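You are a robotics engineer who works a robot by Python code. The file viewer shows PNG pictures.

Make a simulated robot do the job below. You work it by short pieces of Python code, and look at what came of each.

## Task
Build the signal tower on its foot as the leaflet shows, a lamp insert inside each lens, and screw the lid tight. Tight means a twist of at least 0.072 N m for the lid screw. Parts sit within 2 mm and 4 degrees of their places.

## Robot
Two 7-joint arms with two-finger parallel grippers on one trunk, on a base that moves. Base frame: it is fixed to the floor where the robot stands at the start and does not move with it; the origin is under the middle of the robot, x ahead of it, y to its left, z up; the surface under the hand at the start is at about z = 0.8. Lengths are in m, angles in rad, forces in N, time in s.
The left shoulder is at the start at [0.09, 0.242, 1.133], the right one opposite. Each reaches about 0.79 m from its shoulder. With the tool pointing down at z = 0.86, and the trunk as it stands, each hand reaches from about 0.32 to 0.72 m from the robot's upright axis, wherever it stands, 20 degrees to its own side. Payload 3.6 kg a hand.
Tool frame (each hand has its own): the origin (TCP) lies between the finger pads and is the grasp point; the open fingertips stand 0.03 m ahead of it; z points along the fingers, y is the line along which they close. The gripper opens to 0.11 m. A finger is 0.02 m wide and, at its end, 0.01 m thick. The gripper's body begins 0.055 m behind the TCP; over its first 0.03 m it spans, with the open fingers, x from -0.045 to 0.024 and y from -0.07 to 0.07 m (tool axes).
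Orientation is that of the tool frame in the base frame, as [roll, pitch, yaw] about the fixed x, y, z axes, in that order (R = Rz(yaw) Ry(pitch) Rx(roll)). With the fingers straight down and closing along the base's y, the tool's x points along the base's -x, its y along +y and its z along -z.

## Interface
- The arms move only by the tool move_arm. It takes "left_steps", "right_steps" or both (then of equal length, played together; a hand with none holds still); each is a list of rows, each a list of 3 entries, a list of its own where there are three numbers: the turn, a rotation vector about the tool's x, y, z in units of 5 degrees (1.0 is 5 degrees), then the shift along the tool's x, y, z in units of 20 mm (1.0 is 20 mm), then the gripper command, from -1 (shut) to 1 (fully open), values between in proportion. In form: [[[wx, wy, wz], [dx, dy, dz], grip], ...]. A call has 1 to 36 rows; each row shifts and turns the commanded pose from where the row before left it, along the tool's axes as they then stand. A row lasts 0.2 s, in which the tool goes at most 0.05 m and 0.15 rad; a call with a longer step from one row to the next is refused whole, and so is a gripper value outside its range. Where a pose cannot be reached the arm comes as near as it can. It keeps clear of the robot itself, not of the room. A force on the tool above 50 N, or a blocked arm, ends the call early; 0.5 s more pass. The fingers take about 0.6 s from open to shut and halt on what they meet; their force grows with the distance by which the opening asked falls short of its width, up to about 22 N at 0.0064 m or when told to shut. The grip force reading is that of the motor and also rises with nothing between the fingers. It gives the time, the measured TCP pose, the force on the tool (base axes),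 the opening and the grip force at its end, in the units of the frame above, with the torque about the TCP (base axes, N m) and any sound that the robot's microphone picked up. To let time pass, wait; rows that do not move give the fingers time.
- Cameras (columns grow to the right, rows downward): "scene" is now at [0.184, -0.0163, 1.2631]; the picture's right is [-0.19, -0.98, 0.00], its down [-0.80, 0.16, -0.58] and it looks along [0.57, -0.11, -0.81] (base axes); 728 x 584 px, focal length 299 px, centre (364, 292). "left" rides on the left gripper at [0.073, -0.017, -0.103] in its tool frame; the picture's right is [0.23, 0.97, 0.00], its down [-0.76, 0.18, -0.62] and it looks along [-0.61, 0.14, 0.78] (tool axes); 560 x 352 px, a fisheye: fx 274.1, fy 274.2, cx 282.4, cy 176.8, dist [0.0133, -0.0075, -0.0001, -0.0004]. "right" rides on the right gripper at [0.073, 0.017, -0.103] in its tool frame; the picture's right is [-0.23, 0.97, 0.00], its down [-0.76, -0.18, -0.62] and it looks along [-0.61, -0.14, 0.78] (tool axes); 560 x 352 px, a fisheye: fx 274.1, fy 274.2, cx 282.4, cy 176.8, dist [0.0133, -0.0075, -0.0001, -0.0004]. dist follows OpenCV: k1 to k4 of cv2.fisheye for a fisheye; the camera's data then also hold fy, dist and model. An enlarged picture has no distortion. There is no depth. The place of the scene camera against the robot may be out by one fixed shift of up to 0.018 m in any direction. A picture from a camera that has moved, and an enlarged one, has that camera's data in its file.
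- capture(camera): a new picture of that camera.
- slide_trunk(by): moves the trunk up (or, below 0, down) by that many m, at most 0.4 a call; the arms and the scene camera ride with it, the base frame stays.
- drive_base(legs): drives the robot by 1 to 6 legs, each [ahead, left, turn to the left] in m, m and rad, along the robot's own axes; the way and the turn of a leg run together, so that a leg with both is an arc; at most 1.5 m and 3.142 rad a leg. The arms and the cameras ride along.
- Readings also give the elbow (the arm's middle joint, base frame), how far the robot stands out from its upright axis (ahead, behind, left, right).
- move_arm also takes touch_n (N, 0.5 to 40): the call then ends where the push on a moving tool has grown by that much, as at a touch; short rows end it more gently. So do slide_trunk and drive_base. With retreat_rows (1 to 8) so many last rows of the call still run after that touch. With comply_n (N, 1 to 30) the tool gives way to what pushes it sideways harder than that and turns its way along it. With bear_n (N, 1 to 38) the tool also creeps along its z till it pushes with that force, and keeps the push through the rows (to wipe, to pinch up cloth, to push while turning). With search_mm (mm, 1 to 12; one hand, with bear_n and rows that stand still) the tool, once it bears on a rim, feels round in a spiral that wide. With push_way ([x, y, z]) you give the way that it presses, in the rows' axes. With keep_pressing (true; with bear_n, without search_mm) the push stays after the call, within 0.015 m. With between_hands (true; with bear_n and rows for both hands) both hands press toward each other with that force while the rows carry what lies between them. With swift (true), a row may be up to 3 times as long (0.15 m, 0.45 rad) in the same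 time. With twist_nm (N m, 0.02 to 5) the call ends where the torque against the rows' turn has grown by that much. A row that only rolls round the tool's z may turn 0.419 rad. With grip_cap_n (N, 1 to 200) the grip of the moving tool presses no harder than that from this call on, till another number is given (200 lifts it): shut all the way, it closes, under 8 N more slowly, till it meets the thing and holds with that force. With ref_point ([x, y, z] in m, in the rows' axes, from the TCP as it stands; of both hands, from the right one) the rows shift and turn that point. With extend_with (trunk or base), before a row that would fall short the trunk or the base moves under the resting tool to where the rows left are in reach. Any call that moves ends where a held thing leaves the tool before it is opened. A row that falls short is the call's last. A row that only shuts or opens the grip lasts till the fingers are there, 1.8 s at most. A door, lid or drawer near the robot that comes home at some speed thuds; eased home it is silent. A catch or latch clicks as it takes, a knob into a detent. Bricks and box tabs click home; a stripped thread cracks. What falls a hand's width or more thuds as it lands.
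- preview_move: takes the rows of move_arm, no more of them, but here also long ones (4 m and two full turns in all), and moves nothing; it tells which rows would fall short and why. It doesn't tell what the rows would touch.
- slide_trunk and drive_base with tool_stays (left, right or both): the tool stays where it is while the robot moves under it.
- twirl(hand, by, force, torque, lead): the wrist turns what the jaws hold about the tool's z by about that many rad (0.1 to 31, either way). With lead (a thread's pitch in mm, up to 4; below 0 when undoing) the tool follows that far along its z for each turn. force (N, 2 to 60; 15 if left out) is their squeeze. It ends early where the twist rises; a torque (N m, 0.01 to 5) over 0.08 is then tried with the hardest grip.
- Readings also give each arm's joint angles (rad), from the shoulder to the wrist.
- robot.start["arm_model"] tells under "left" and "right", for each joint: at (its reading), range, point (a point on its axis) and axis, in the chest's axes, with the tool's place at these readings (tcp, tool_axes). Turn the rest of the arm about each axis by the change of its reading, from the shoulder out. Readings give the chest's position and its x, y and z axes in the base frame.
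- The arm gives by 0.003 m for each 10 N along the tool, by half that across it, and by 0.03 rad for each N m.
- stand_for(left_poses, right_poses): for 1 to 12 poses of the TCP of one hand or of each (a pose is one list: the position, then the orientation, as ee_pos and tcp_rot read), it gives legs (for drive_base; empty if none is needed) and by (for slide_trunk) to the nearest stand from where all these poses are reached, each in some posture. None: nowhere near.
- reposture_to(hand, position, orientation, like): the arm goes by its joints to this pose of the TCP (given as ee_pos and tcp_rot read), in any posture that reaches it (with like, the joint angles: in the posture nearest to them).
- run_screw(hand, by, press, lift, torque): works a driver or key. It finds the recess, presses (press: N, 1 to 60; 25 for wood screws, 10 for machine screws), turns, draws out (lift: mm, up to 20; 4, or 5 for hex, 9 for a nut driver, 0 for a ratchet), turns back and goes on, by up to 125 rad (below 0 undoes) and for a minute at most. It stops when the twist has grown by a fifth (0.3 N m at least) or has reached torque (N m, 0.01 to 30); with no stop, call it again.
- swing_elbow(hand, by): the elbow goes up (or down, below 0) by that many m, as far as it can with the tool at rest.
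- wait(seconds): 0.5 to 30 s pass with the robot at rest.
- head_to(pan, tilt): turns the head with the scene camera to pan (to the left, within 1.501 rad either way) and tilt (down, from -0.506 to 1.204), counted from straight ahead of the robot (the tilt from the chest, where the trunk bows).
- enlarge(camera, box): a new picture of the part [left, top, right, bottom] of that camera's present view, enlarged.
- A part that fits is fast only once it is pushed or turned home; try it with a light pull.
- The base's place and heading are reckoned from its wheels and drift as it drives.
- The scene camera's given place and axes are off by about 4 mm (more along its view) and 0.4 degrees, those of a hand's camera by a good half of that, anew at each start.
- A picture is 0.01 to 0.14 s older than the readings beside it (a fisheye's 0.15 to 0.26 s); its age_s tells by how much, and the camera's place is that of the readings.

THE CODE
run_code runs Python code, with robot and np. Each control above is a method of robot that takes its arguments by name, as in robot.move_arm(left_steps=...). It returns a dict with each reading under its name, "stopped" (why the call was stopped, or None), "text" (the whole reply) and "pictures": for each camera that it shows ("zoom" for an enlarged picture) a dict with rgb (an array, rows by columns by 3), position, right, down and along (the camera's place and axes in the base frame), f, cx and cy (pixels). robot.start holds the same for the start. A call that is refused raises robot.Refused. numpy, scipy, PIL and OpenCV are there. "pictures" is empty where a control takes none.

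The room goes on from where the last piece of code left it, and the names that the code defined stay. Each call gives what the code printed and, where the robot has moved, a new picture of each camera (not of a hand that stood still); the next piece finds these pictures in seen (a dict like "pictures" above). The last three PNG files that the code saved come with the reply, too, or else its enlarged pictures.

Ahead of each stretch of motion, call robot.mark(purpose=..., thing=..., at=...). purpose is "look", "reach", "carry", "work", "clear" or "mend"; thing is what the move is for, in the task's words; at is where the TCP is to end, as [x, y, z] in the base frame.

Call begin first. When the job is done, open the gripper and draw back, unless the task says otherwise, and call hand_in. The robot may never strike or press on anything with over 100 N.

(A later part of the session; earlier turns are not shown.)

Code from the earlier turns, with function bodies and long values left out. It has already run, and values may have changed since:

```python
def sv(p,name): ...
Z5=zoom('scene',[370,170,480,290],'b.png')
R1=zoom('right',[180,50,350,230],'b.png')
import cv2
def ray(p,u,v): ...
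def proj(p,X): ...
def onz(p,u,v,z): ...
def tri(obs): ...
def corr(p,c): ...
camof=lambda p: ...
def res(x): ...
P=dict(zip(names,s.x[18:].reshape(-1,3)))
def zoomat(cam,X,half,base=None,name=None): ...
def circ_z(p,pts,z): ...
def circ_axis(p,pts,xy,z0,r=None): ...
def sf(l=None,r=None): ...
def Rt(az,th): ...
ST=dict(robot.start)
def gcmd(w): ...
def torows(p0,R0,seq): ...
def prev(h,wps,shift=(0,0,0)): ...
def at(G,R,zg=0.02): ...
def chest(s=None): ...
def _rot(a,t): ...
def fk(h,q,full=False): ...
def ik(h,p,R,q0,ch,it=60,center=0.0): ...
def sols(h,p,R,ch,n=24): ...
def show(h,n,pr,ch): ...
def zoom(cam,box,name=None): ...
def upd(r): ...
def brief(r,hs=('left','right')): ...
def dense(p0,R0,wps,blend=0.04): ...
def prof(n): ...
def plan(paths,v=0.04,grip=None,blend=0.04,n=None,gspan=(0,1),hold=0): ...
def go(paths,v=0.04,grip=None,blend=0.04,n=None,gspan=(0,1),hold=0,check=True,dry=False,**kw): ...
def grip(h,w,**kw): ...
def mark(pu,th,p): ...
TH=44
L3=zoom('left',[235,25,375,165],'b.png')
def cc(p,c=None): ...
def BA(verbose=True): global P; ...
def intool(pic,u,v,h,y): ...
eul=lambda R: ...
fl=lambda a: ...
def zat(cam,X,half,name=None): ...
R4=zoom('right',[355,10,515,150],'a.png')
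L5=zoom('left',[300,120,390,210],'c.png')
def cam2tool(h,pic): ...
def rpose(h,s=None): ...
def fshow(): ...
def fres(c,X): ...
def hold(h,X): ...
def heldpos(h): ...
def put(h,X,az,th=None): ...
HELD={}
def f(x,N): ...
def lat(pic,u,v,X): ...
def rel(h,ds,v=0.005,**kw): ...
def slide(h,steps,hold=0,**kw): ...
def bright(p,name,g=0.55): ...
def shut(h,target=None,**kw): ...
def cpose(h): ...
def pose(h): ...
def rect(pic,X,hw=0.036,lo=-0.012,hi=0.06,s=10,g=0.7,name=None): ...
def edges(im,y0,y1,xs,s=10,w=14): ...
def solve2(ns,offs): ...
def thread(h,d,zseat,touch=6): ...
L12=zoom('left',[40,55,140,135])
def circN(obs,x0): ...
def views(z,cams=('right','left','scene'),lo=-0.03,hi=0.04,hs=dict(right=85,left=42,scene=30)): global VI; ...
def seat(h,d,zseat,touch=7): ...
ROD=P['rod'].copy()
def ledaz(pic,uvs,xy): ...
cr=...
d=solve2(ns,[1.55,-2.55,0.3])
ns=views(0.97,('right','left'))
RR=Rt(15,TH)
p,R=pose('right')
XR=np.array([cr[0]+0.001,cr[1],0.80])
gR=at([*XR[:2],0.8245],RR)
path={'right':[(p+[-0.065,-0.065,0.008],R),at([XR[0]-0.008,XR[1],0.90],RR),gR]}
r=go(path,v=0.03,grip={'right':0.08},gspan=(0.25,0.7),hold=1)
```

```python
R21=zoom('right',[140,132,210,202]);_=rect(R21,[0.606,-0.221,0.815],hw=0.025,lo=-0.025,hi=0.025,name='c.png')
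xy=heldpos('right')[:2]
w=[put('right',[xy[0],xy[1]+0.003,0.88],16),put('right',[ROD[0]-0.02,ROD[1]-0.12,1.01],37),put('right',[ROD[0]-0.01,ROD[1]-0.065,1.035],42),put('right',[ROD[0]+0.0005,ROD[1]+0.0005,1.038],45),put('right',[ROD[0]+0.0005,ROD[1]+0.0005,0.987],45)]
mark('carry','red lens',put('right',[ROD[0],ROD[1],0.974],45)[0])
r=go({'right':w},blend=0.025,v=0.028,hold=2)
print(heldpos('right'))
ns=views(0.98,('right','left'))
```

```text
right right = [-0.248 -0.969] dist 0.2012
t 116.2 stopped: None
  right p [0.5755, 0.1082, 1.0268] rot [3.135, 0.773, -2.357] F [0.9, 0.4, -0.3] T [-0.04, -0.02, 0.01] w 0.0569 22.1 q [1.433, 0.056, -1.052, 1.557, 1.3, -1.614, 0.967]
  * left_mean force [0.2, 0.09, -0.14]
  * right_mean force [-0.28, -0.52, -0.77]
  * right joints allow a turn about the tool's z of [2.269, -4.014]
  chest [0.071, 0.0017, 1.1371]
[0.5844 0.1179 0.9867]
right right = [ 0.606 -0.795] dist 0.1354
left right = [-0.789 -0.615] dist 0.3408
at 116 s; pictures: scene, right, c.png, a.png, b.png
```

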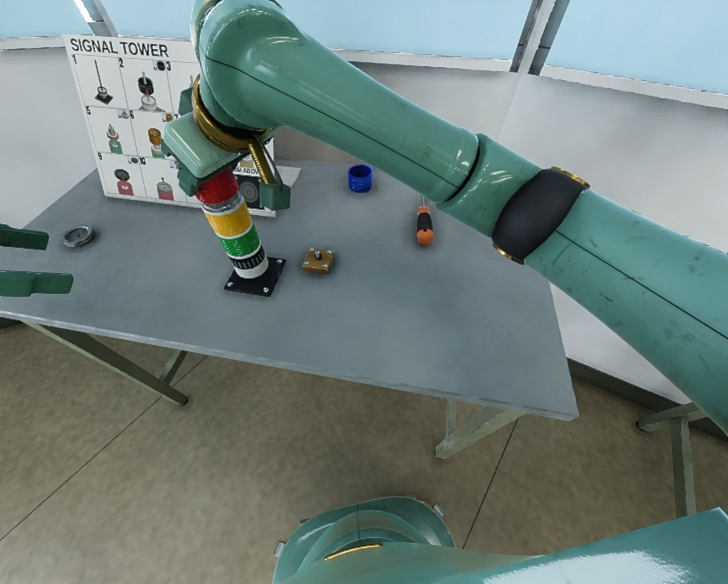

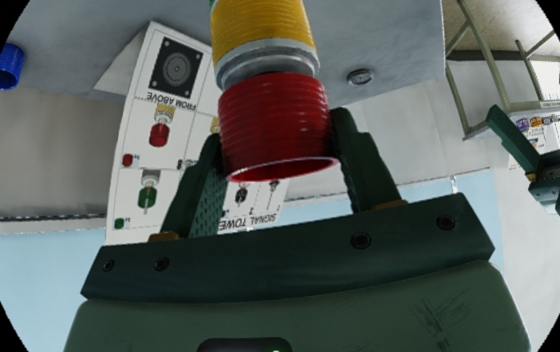

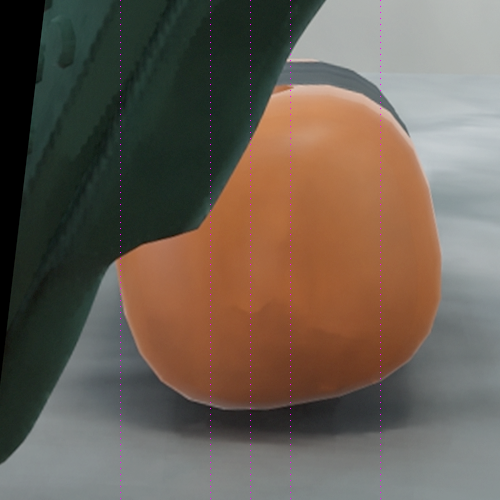

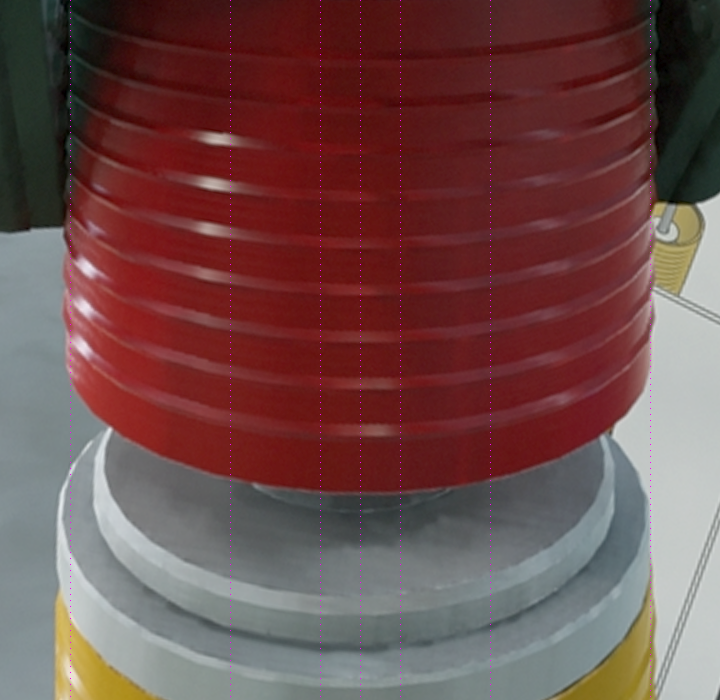

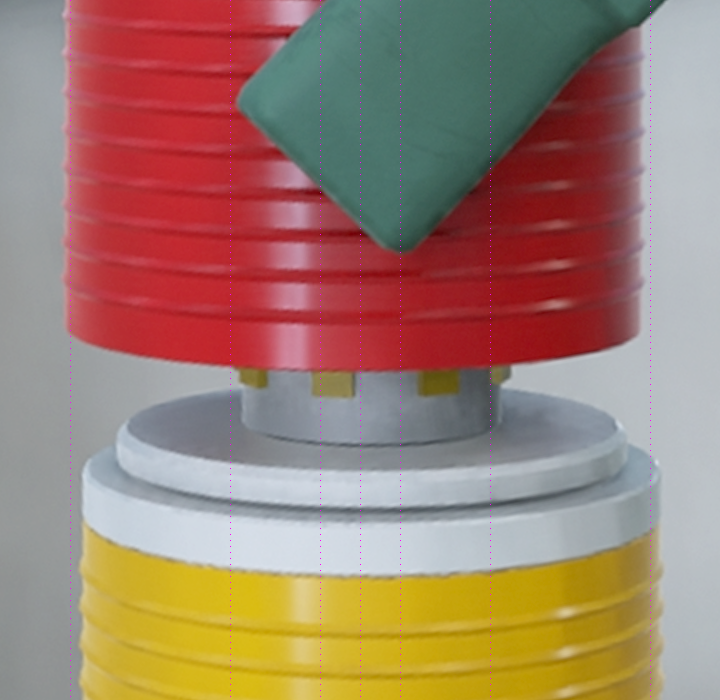

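```python
d=solve2(ns,[0.4,-1.8]);print(d)
r=seat('right',d,0.9725);print(heldpos('right'))
ns=views(0.98,('right','left'))
```

```text
[-0.0017 -0.0008  0.    ]
t 119.0 stopped: None
  right p [0.5725, 0.1074, 1.0133] rot [3.138, 0.774, -2.354] F [0.5, 0.8, 6.0] T [-0.01, -0.02, 0.01] w 0.0569 22.1 q [1.403, 0.065, -1.066, 1.574, 1.267, -1.592, 0.963]
  * right joints allow a turn about the tool's z of [2.443, -4.014]
  chest [0.0707, 0.0016, 1.1373]
[0.5817 0.117  0.9736]
right right = [ 0.602 -0.798] dist 0.1381
left right = [-0.788 -0.615] dist 0.3409
at 119 s; pictures: scene, right, a.png, b.png
```

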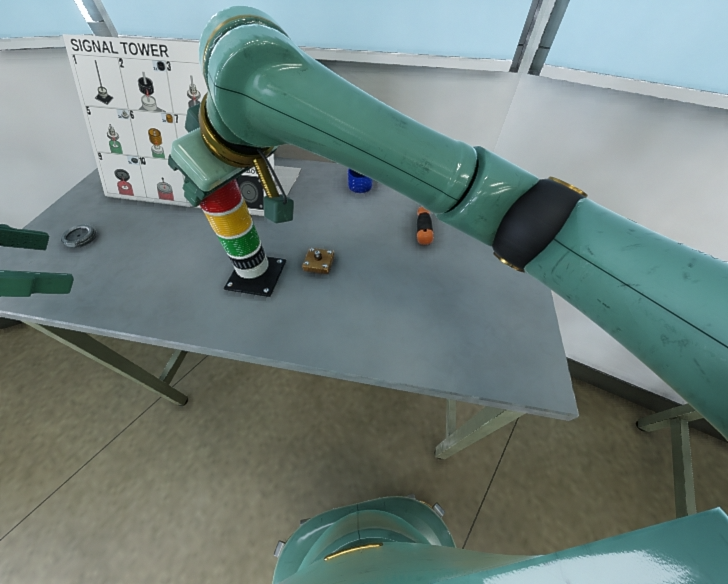

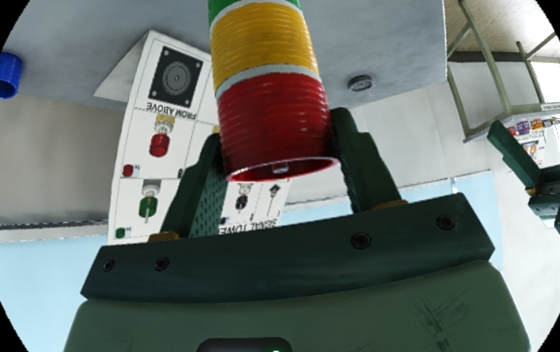

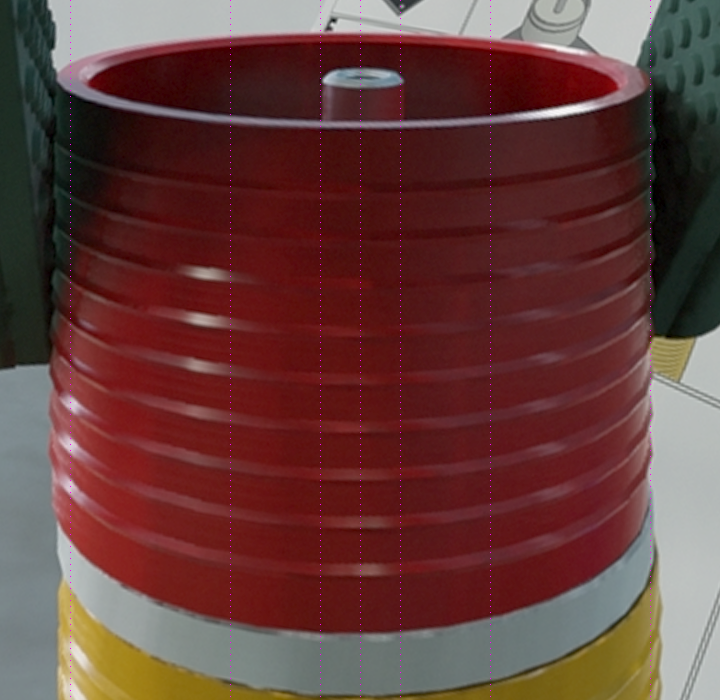

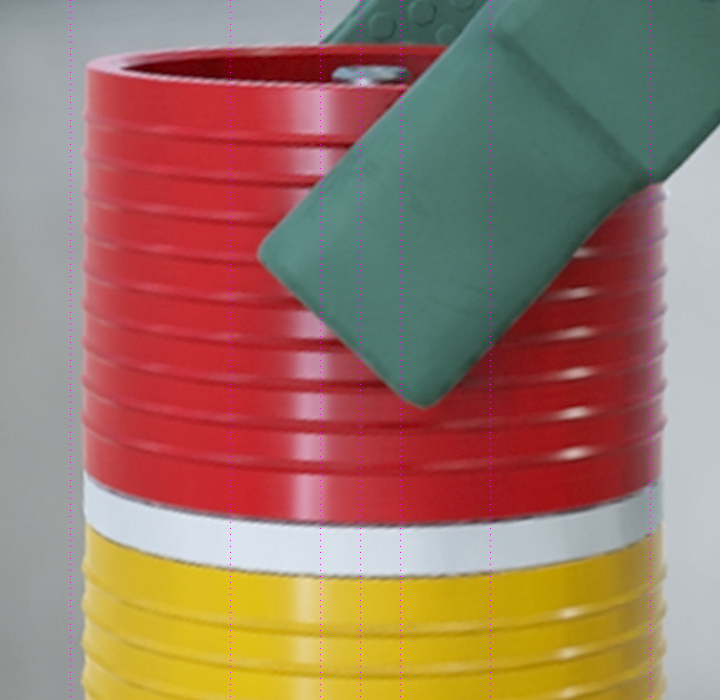

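```python
SH=np.array([0.16,0.06,0]);LID=P['lid'].copy()
print(prev('left',[(np.r_[LID[:2],0.93],Rt(0,0)),(np.r_[LID[:2],0.835],Rt(0,0)),(np.r_[LID[:2],0.95],Rt(0,0)),(np.r_[ROD[:2],1.075],Rt(-20,0)),(np.r_[ROD[:2],1.04],Rt(-20,0))],SH)['text'])
p,R=pose('right')
print(prev('right',[(p+[-0.07,-0.07,0.01],R),at([0.40,-0.22,1.05],Rt(80,TH))])['text'])
xy=LID[:2];q=cc(L5)
print('ring top inner',circ_axis(q,[(105,68),(140,45),(220,35),(300,50),(345,88),(140,99)],xy,0.81))
print('ring bore',circ_axis(q,[(120,68),(150,92),(200,103),(300,101),(328,85)],xy,0.81))
_=rect(L5,[*xy,0.802],lo=-0.015,hi=0.025,name='a.png');_=rect(L3,[*xy,0.802],lo=-0.015,hi=0.025,name='b.png')
def plane(pic,A,B,s=4,m=0.015,hw=0.025):
    q=cc(pic);A=np.array(A);B=np.array(B);L=np.linalg.norm(B-A);e=(B-A)/L;n=np.cross(A-q['position'],e);n/=np.linalg.norm(n)
    W=int((L+2*m)*1000*s);H=int(2*hw*1000*s);a,b=np.meshgrid(np.arange(W)/s/1000-m,np.arange(H)/s/1000-hw)
    uv=proj(q,A+a.reshape(-1,1)*e+b.reshape(-1,1)*n).reshape(H,W,2).astype(np.float32)
    im=cv2.remap(pic['rgb'],uv[...,0],uv[...,1],cv2.INTER_CUBIC);im=(255*(im/255.)**0.7).astype(np.uint8);im[H//2,::4]=(255,0,255)
    for k in range(0,int(L*1000)+10,10):im[H//2-(8 if k%50==0 else 3):H//2+3,int((m*1000+k)*s)]=(255,0,255)
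    print('down =',n.round(3));return im
A_=[0.589,-0.2155,0.816];B_=P['tip']
sv(np.vstack([plane(p,A_,B_) for p in(Z5,R1,R4,L12)]),'c.png')
```

```text
left hand would fall short: row 4, 5 (row 4: the arm would meet the other arm; short by 0.065 m and 0.052 rad; the last pose is in reach with the trunk moved by -0.1 m; with extend_with the robot looks for a place from which the rows are in reach)
every row is in reach
ring top inner (array([0.814 , 0.0229]), np.float64(0.0011291066470534156))
ring bore (array([0.8128, 0.0198]), np.float64(0.0011935118791608981))
left right = [ 0.32  -0.947] dist 0.2955
left right = [ 0.32  -0.947] dist 0.2954
down = [-0.271 -0.944  0.188]
down = [-0.287 -0.956 -0.059]
down = [-0.149 -0.339 -0.929]
down = [-0.046 -0.321  0.946]
at 119 s; pictures: scene, a.png, b.png, c.png
```

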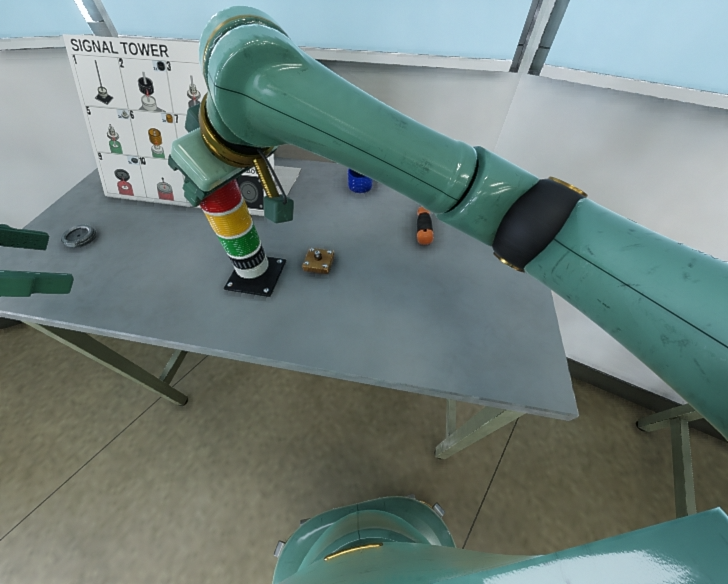

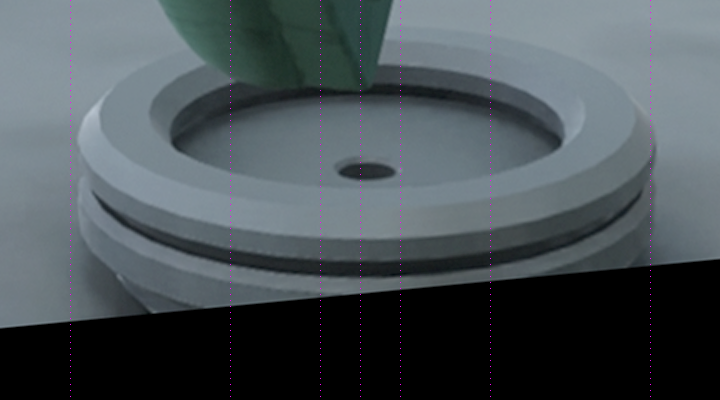

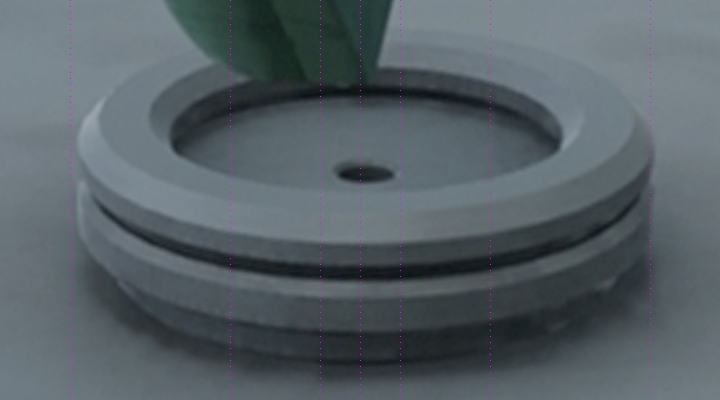

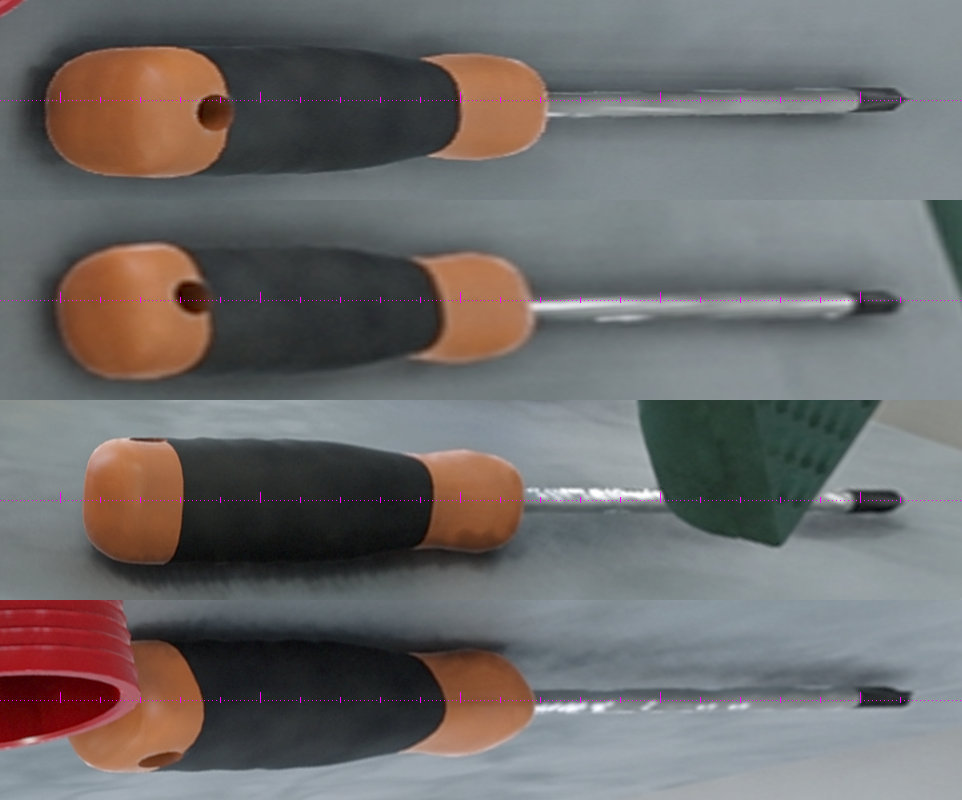

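```python
p,R=pose('right');wR=at([0.40,-0.22,1.05],Rt(80,TH))
mark('clear','red lens',wR[0])
grip('right',0.08)
r=go({'right':[(p+[-0.07,-0.07,0.01],R),wR]},v=0.035,hold=1)
Z14=zat('scene',[*ROD[:2],0.92],75,'a.png')
mark('reach','lid',np.r_[LID[:2],0.836])
r=upd(robot.drive_base(legs=[[0.16,0.06,0.0]]));brief(r);print(r['robot x, y, heading'])
Z15=zat('scene',[0.58,0.06,0.82],70,'b.png');Z16=zat('scene',ROD,35,'c.png')
```

```text
t 120.5 stopped: None
  right p [0.5726, 0.1077, 1.0135] rot [3.136, 0.771, -2.356] F [-0.4, 0.6, -0.1] T [0.01, -0.01, 0.02] w 0.08 0.0 q [1.405, 0.063, -1.065, 1.571, 1.272, -1.595, 0.965]
  * left_mean force [0.25, 0.08, -0.04]
  * right_mean force [-0.17, 0.21, 0.55]
  * right joints allow a turn about the tool's z of [2.443, -4.014]
  chest [0.0709, 0.0016, 1.1371]
t 123.7 stopped: None
  right p [0.3977, -0.2321, 1.0616] rot [-3.131, 0.769, -1.742] F [-0.2, 0.4, -0.4] T [0.0, -0.02, 0.02] w 0.08 0.1 q [0.939, 1.3, -0.398, 2.244, 2.484, -1.557, -0.075]
  * right joints allow a turn about the tool's z of [3.142, -3.665]
  chest [0.0712, 0.0015, 1.1367]
t 126.1 stopped: None
  left p [0.6209, 0.3514, 1.0179] rot [-3.137, 0.767, 2.182] F [0.8, -0.7, -0.1] T [-0.02, -0.01, -0.01] w 0.0787 0.0 q [1.698, 1.508, -1.421, 2.159, 2.171, -1.07, -0.105]
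  right p [0.5584, -0.1723, 1.0604] rot [-3.131, 0.769, -1.742] F [-0.2, 0.2, 0.1] T [0.0, 0.02, 0.04] w 0.08 0.1 q [0.941, 1.299, -0.398, 2.243, 2.485, -1.559, -0.072]
  chest [0.2318, 0.0608, 1.136]
[0.1616, 0.0572, -0.001]
at 126 s; pictures: scene, right, left, a.png, b.png, c.png
```

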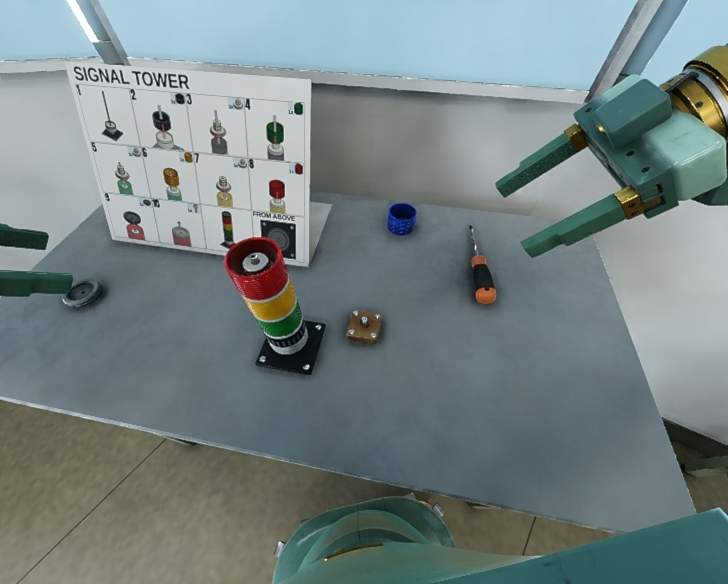

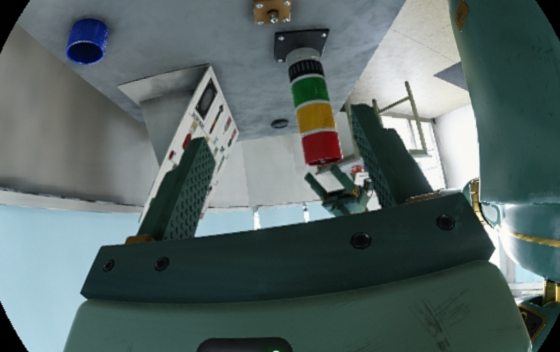

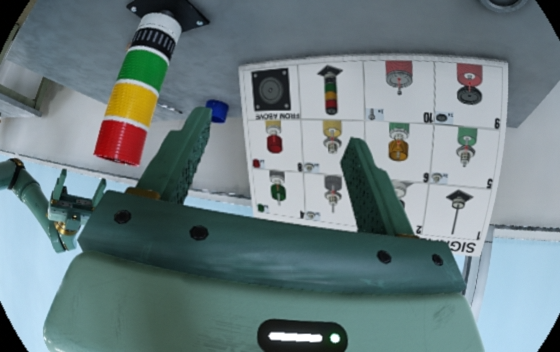

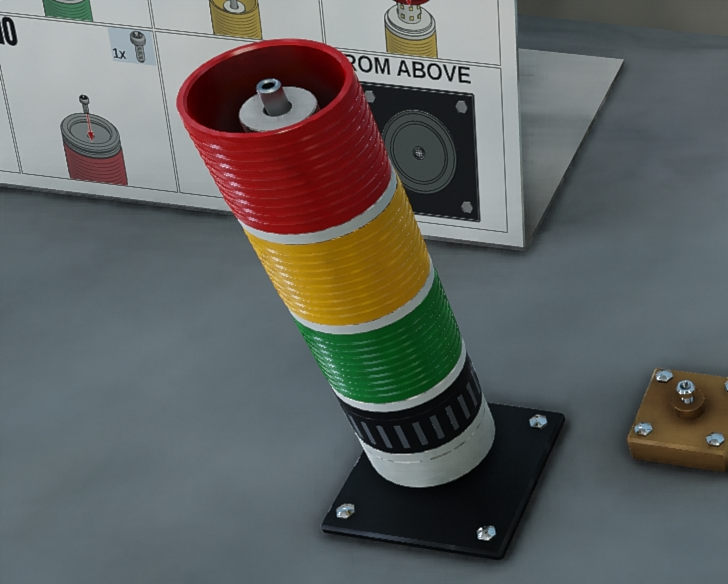

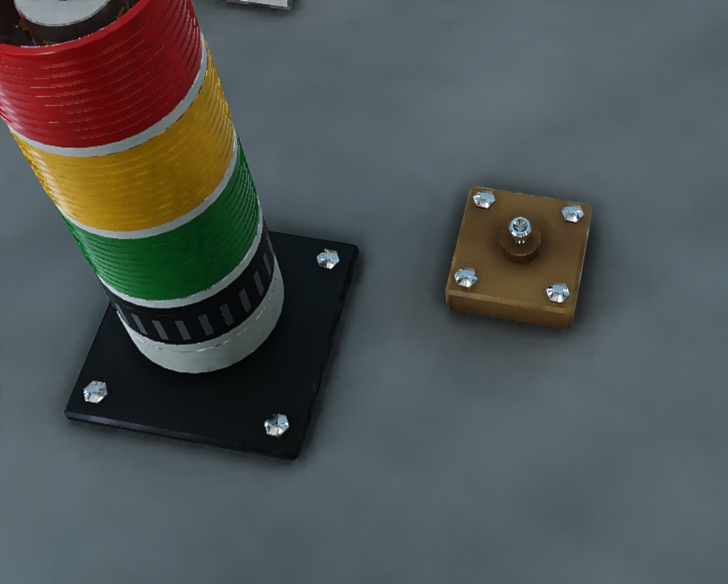

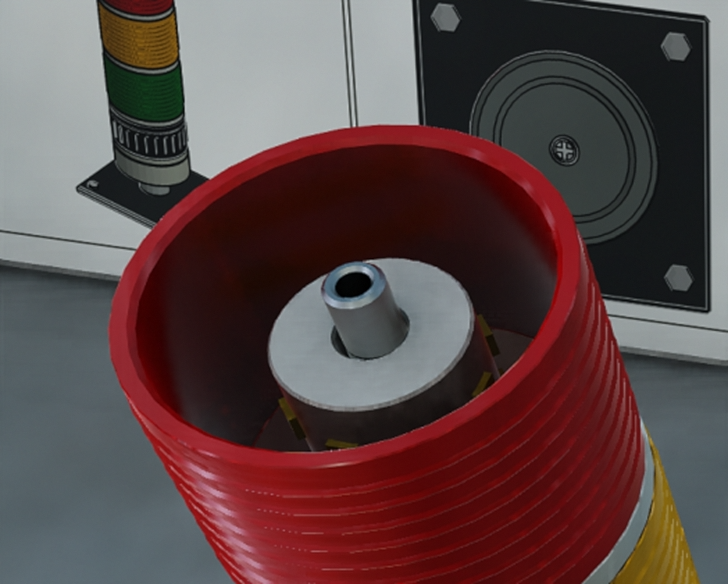

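```python
for k,(pic,u,v) in dict(rod=(Z16,353,284),fb1=(Z15,276,424),fb2=(Z15,95,391),fb3=(Z15,328,258),screw=(Z15,520,225),hb1=(Z15,558,292),hb3=(Z15,484,199)).items():
    print(k,onz(cc(pic),u,v,P[k][2])-P[k])
print(onz(cc(Z14),269,86,ROD[2])-ROD)
Z17=zat('scene',LID,25,'a.png');R22=zat('right',ROD,30,'b.png');Z18=zoom('scene',[425,215,545,315],'c.png')
```

```text
rod [0.0012 0.001  0.    ]
fb1 [0.0015 0.0012 0.    ]
fb2 [ 0.0012  0.001  -0.    ]
fb3 [0.0013 0.0008 0.    ]
screw [0.0011 0.0005 0.    ]
hb1 [0.001  0.0007 0.    ]
hb3 [0.0007 0.0009 0.    ]
[-0.0005 -0.0002  0.    ]
at 126 s; pictures: a.png, b.png, c.png
```

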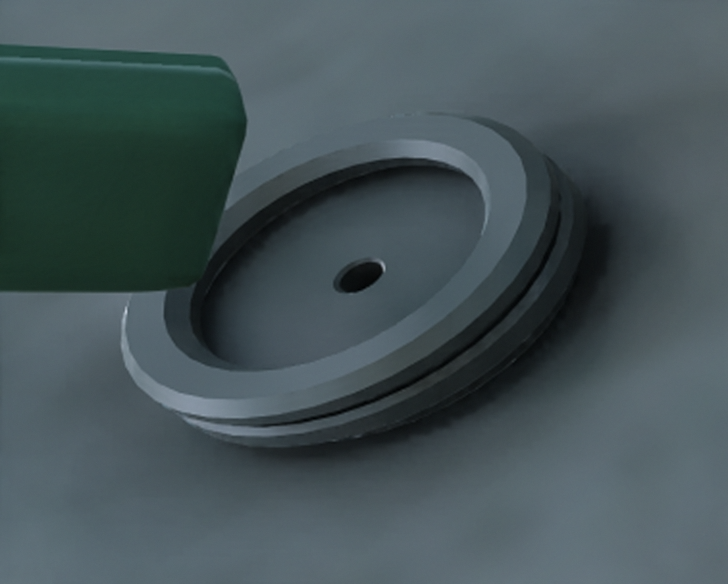

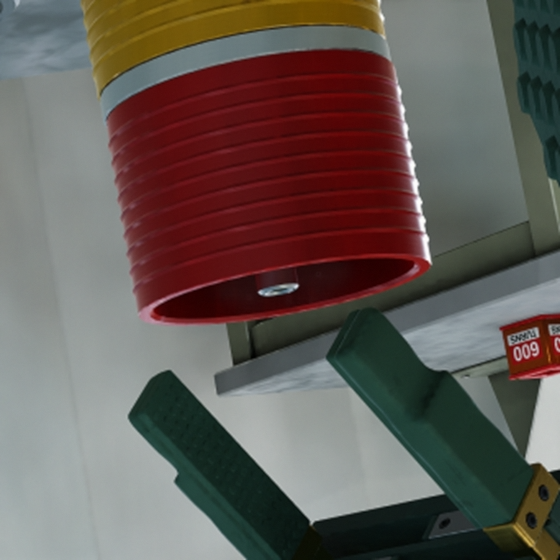

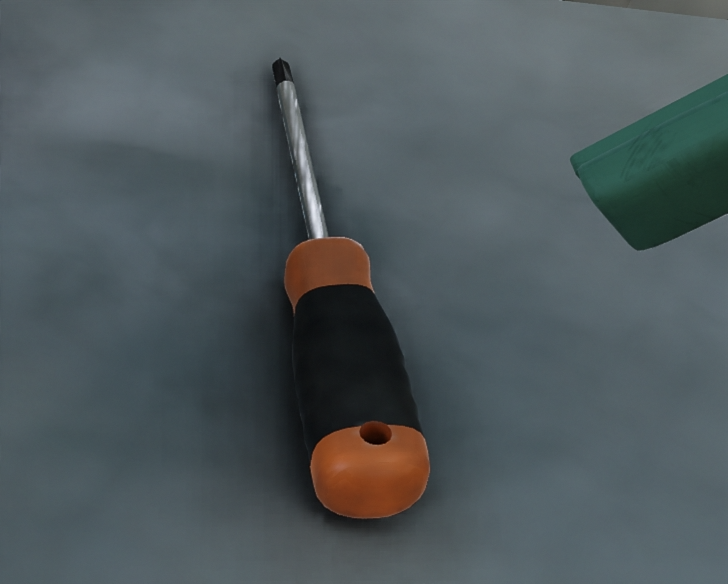

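```python
DR=np.array([0.0013,0.001,0]);ROD=P['rod']+DR;SCR=P['screw']+DR
print(onz(cc(Z17),359,275,0.81));LID=np.array([0.752,0.478,0.81])
RL=Rt(-10,0)
mark('reach','lid',np.r_[LID[:2],0.835])
r=go({'left':[(np.r_[LID[0]-0.02,LID[1]-0.015,0.94],Rt(-15,6)),(np.r_[LID[:2],0.87],RL)]},v=0.035,grip={'left':0.078},hold=2)
print(pose('left')[0],cpose('left')[0])
L13=zat('left',LID,60,'a.png');Z19=zat('scene',LID+[0,0,0.02],40,'b.png')
```

```text
[0.7536 0.48   0.81  ]
t 129.1 stopped: None
  left p [0.7516, 0.4774, 0.8686] rot [-3.137, -0.003, 2.972] F [-0.3, 0.6, -0.3] T [0.0, 0.0, -0.01] w 0.0787 0.0 q [1.662, 0.881, -1.642, 1.147, 2.086, -1.684, 0.607]
  * left_mean force [-0.11, -0.14, 0.29]
  * right_mean force [-0.32, 0.13, -0.11]
  * left joints allow a turn about the tool's z of [3.665, -2.443]
  chest [0.2324, 0.0601, 1.1364]
[0.7518 0.4774 0.8689] [0.7519 0.4775 0.8692]
at 129 s; pictures: scene, left, a.png, b.png
```

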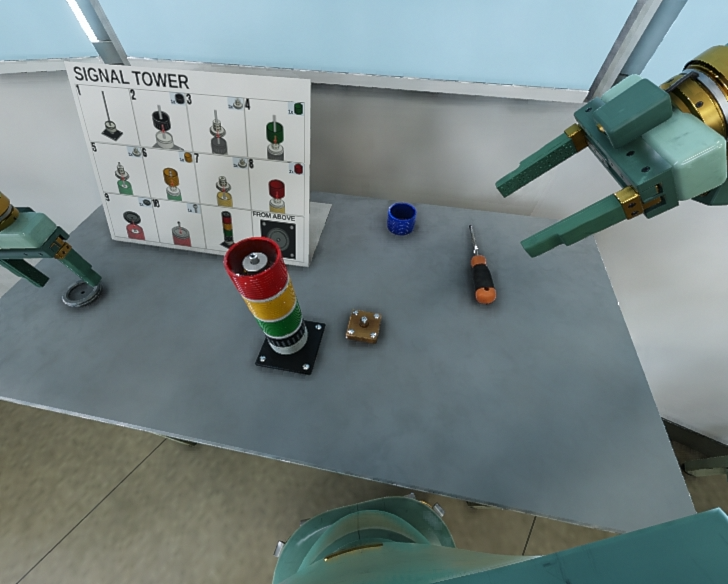

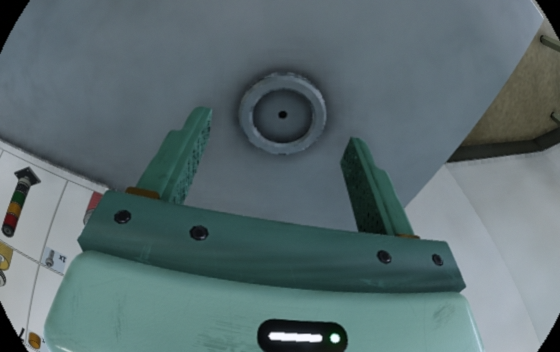

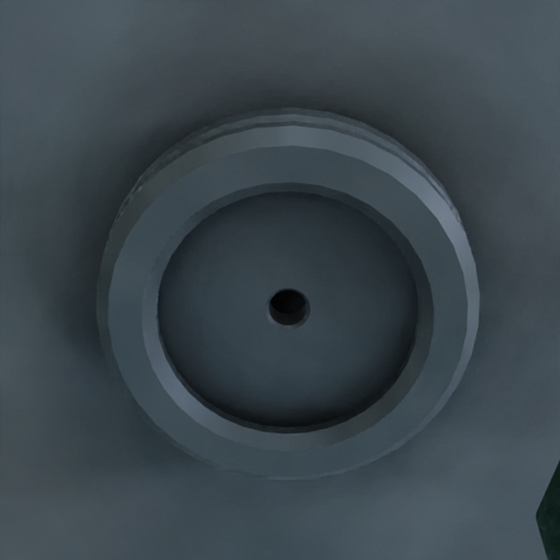

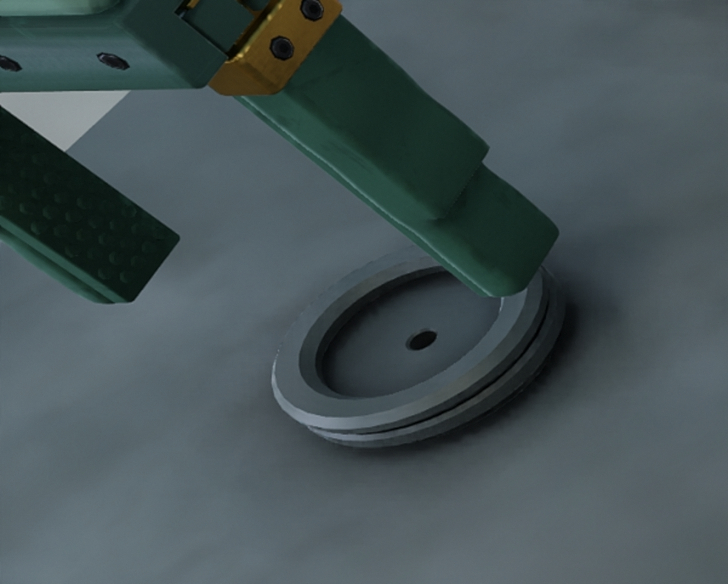

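```python
X,e=tri([(cc(L13),288,307),(cc(Z19),421,340)]);print(X,e)
print(circN([(L13,[(96,305),(480,305),(288,480),(150,425),(425,427)])],[X[0],X[1],0.812,0.029]))
for z in(0.810,0.812,0.814):print(z,circ_z(cc(L13),[(96,305),(480,305),(288,480)],z))
```

```text
[0.7524 0.479  0.811 ] [0.15, 0.15]
(array([ 0.675 ,  0.4741,  0.9735, -0.    ]), np.float64(1.3996020691620014e-05))
0.81 (array([0.7553, 0.4791, 0.0291]), np.float64(1.1231283368606793e-09))
0.812 (array([0.7543, 0.4791, 0.0287]), np.float64(1.1094121107890764e-09))
0.814 (array([0.7533, 0.479 , 0.0284]), np.float64(1.0956989135446626e-09))
at 129 s; pictures: none, as the robot has not moved
```

```python
LID=X.copy()
r=go({'left':[(np.r_[LID[0]+0.0005,LID[1],0.8358],RL)]},v=0.012,hold=1)
print(pose('left')[0])
shut('left');print(pose('left')[0])
L14=zat('left',LID,75,'a.png');Z19=zat('scene',LID+[0,0,0.005],30,'b.png')
```

```text
t 130.6 stopped: None
  left p [0.7539, 0.4795, 0.8356] rot [3.136, 0.004, 2.962] F [-0.3, -0.1, 0.4] T [0.03, 0.02, 0.0] w 0.0787 0.0 q [1.593, 0.86, -1.632, 1.103, 2.025, -1.599, 0.545]
  * left joints allow a turn about the tool's z of [3.491, -2.618]
  chest [0.2324, 0.06, 1.1364]
[0.7533 0.4793 0.8354]
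t 132.0 stopped: None
  left p [0.7538, 0.4798, 0.8359] rot [3.136, 0.003, 2.962] F [-0.6, -1.2, 0.9] T [-0.01, 0.0, -0.02] w 0.0569 21.9 q [1.592, 0.859, -1.63, 1.101, 2.028, -1.602, 0.545]
  * left_mean force [-0.03, 0.17, 0.04]
  * right_mean force [-0.12, -0.15, -0.02]
  * left joints allow a turn about the tool's z of [3.491, -2.618]
  chest [0.2323, 0.0601, 1.1365]
[0.7532 0.4796 0.8357]
at 132 s; pictures: scene, left, a.png, b.png
```

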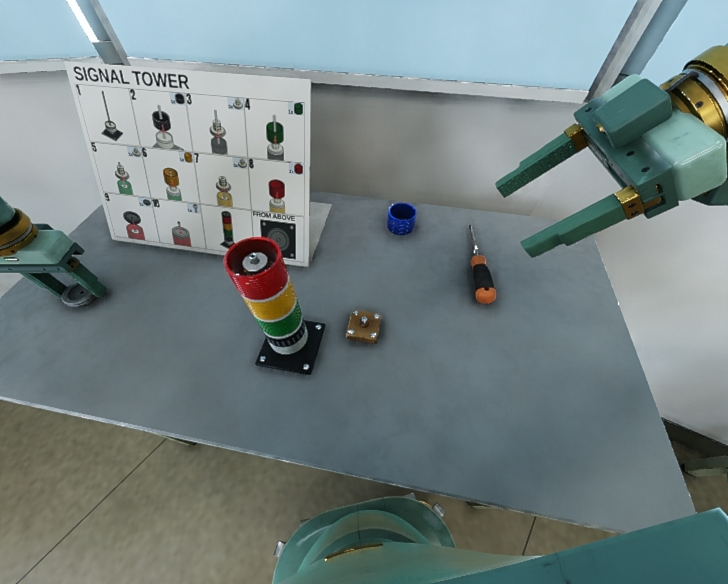

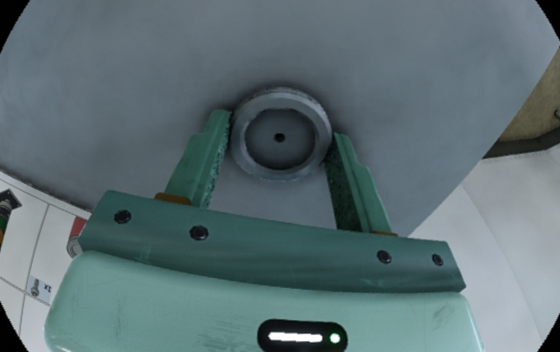

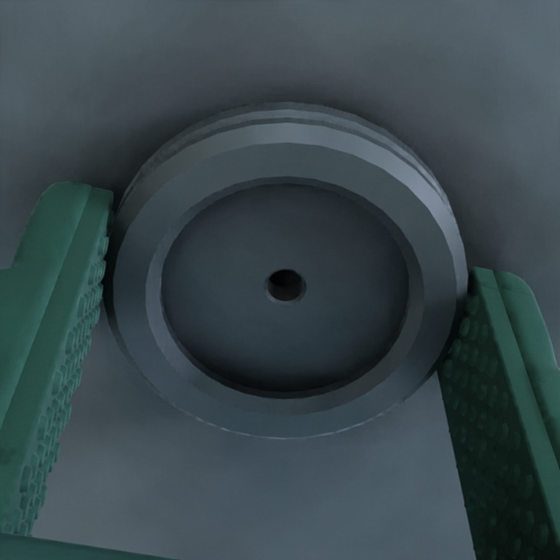

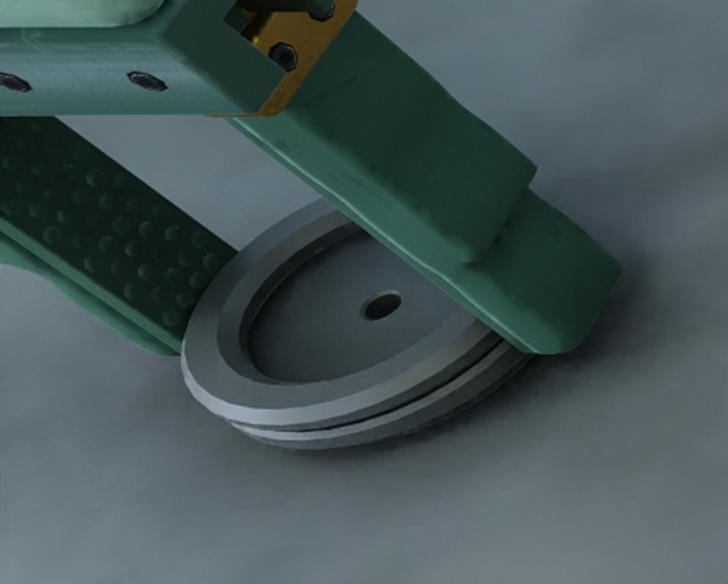

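```python
X,e=tri([(cc(L14),285,286),(cc(Z19),380,305)]);print(X,e)
hold('left',[X[0],X[1],0.803]);HELD['left'][0][1]=0
for az in(-10,-30,-50):
    w=[put('left',[X[0]-0.003,X[1]-0.003,0.90],-10,0),put('left',[ROD[0]+0.05,ROD[1]+0.12,1.025],az,0),put('left',[ROD[0]+0.015,ROD[1]+0.04,1.035],az,0),put('left',[ROD[0],ROD[1],ROD[2]+0.010],az,0)]
    go({'left':w},dry=True)
    print(az,prev('left',w+[(np.r_[ROD[:2],1.08],Rt(az,0)),(np.r_[SCR[0],SCR[1]-0.01,1.08],Rt(az,0)),(np.r_[SCR[:2],0.855],Rt(az,0))])['text'])
    q=np.array(ST['left_joint angles'])
    for pr in w+[(np.r_[SCR[:2],1.08],Rt(az,0)),(np.r_[SCR[:2],0.855],Rt(az,0))]:
        q,e,el=ik('left',*pr,q,chest(),center=0.5);print('   ',q.round(2),round(e,4),el.round(2))
```

```text
[0.7512 0.4792 0.8121] [0.53, 0.53]
held at (array([ 0.002 , -0.0009,  0.0327]), array([-0.0028,  0.0034, -1.    ]))
PREVIEW 16 every row is in reach
-10 every row is in reach
    [ 1.69  0.91 -1.47  1.21  2.14 -1.93  0.75] 0.0 [0.47 0.53 1.12]
    [ 2.14  0.72 -1.68  1.86  2.53 -1.99  1.62] 0.0 [0.49 0.49 1.22]
    [ 2.18  0.52 -1.66  1.9   2.57 -1.92  1.8 ] 0.0 [0.51 0.43 1.25]
    [ 2.16  0.41 -1.64  1.89  2.53 -1.88  1.89] 0.0 [0.53 0.4  1.24]
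    [ 2.12  0.03 -1.54  1.52  2.58 -2.    1.99] 0.0001 [0.54 0.28 1.24]
    [ 1.59  0.04 -1.65  1.58  1.95 -1.79  1.94] 0.0 [0.56 0.28 1.07]
PREVIEW 16 every row is in reach
-30 every row is in reach
    [ 1.69  0.91 -1.47  1.21  2.14 -1.93  0.75] 0.0 [0.47 0.53 1.12]
    [ 2.13  0.72 -1.67  1.86  2.53 -2.    1.28] 0.0 [0.49 0.49 1.22]
    [ 2.17  0.52 -1.64  1.9   2.57 -1.93  1.47] 0.0 [0.51 0.43 1.24]
    [ 2.14  0.41 -1.62  1.9   2.53 -1.9   1.56] 0.0 [0.53 0.4  1.24]
    [ 2.11  0.03 -1.52  1.52  2.58 -2.02  1.66] 0.0001 [0.55 0.28 1.24]
    [ 1.57  0.04 -1.63  1.58  1.94 -1.82  1.6 ] 0.0 [0.56 0.28 1.07]
PREVIEW 16 every row is in reach
-50 every row is in reach
    [ 1.69  0.91 -1.47  1.21  2.14 -1.93  0.75] 0.0 [0.47 0.53 1.12]
    [ 2.13  0.72 -1.66  1.86  2.53 -2.01  0.93] 0.0 [0.49 0.49 1.22]
    [ 2.17  0.52 -1.64  1.9   2.57 -1.94  1.12] 0.0 [0.51 0.43 1.24]
    [ 2.13  0.41 -1.61  1.9   2.53 -1.9   1.21] 0.0 [0.53 0.4  1.24]
    [ 2.1   0.03 -1.51  1.52  2.58 -2.03  1.32] 0.0001 [0.55 0.28 1.24]
    [ 1.56  0.04 -1.62  1.58  1.94 -1.83  1.26] 0.0 [0.56 0.28 1.07]
at 132 s; pictures: scene
```

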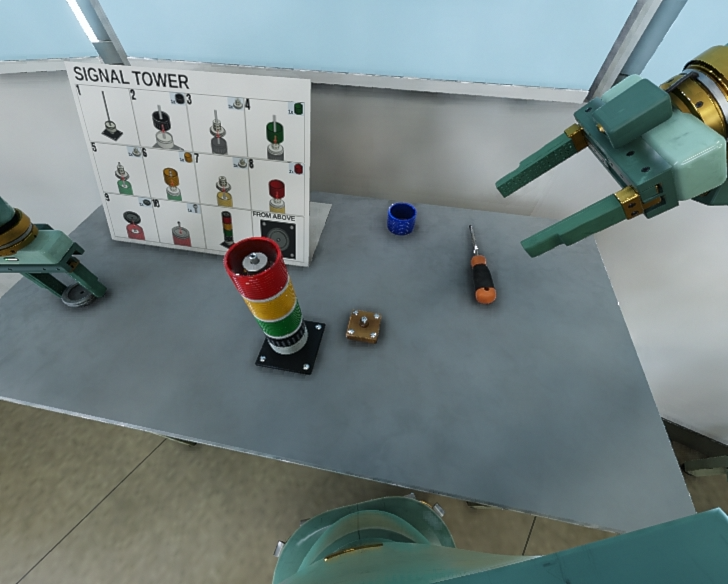

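```python
az=-30
w=[put('left',[X[0]-0.003,X[1]-0.003,0.90],-10,0),put('left',[ROD[0]+0.05,ROD[1]+0.13,1.03],az,0),put('left',[ROD[0]+0.01,ROD[1]+0.03,1.036],az,0),put('left',[ROD[0],ROD[1],ROD[2]+0.009],az,0)]
mark('carry','lid',put('left',[ROD[0],ROD[1],1.009],az,0)[0])
r=go({'left':w},v=0.032,blend=0.05,hold=2)
print(heldpos('left')-ROD)
ns=views(ROD[2],('right','scene'),lo=-0.04,hi=0.04)
```

```text
t 136.2 stopped: None
  left p [0.5863, 0.1164, 1.0544] rot [3.136, 0.003, 2.621] F [-0.7, 0.0, -0.7] T [-0.03, -0.03, -0.04] w 0.0569 21.8 q [2.194, 0.405, -1.682, 1.892, 2.527, -1.827, 1.508]
  * left_mean force [0.15, 0.18, -0.44]
  * right_mean force [0.32, 0.35, 0.54]
  * left joints allow a turn about the tool's z of [5.236, -2.094]
  chest [0.2325, 0.06, 1.136]
[-0.     -0.0009  0.0092]
right right = [ 0.987 -0.161] dist 0.4128
scene right = [ 0.303 -0.953] dist 0.2423
at 136 s; pictures: scene, left, a.png, b.png
```

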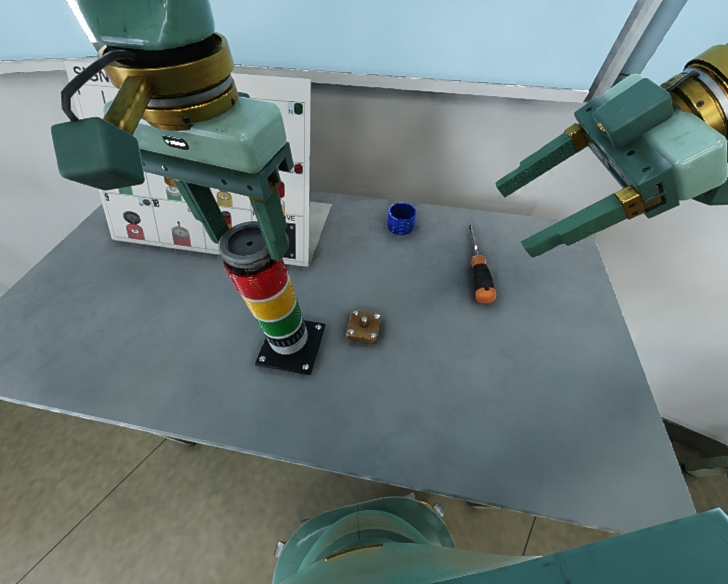

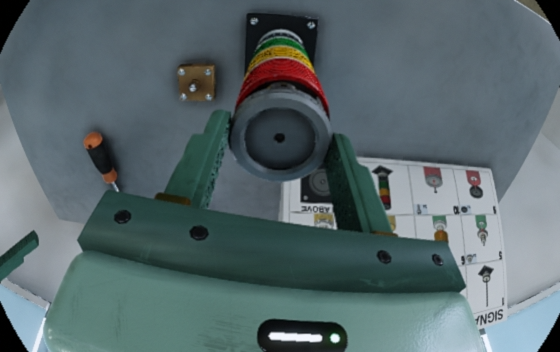

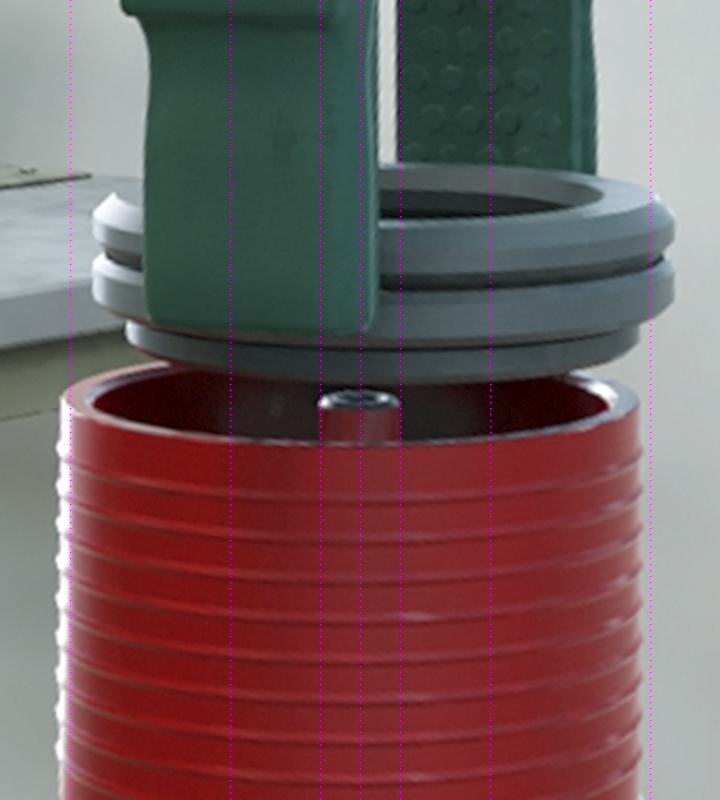

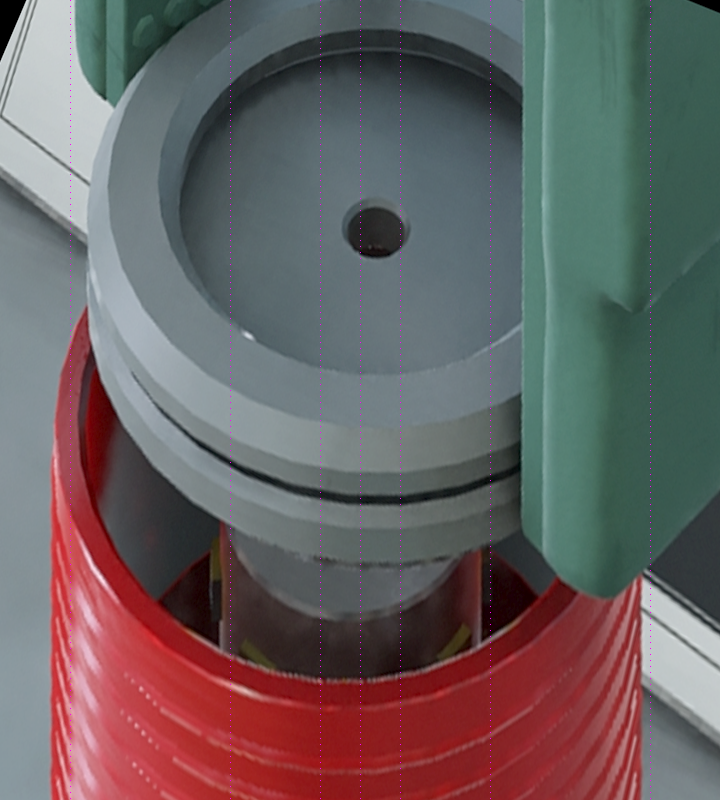

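```python
q=cc(Z16);c,e=circ_z(q,[(109,335),(145,240),(230,171),(330,131),(400,125),(500,148),(560,195),(583,262),(550,345),(470,418),(370,458),(290,468),(200,453),(135,405)],ROD[2]);off=c[:2]-onz(q,353,284,ROD[2])[:2];print(c,e,off,[off@n[:2] for n in ns])
d=solve2(ns,[3.25,3.0]);print(d)
L15=zat('left',ROD,70);_,n3=rect(L15,ROD,lo=-0.15,hi=0.06,s=5,name='a.png')
```

```text
[0.5837 0.1188 0.0289] 0.00039736572894579283 [-0.0005  0.0006] [np.float64(-0.000589309387313425), np.float64(-0.000762710598160514)]
[-0.0029  0.0022  0.    ]
left right = [-0.266 -0.964] dist 0.0765
at 136 s; pictures: a.png
```

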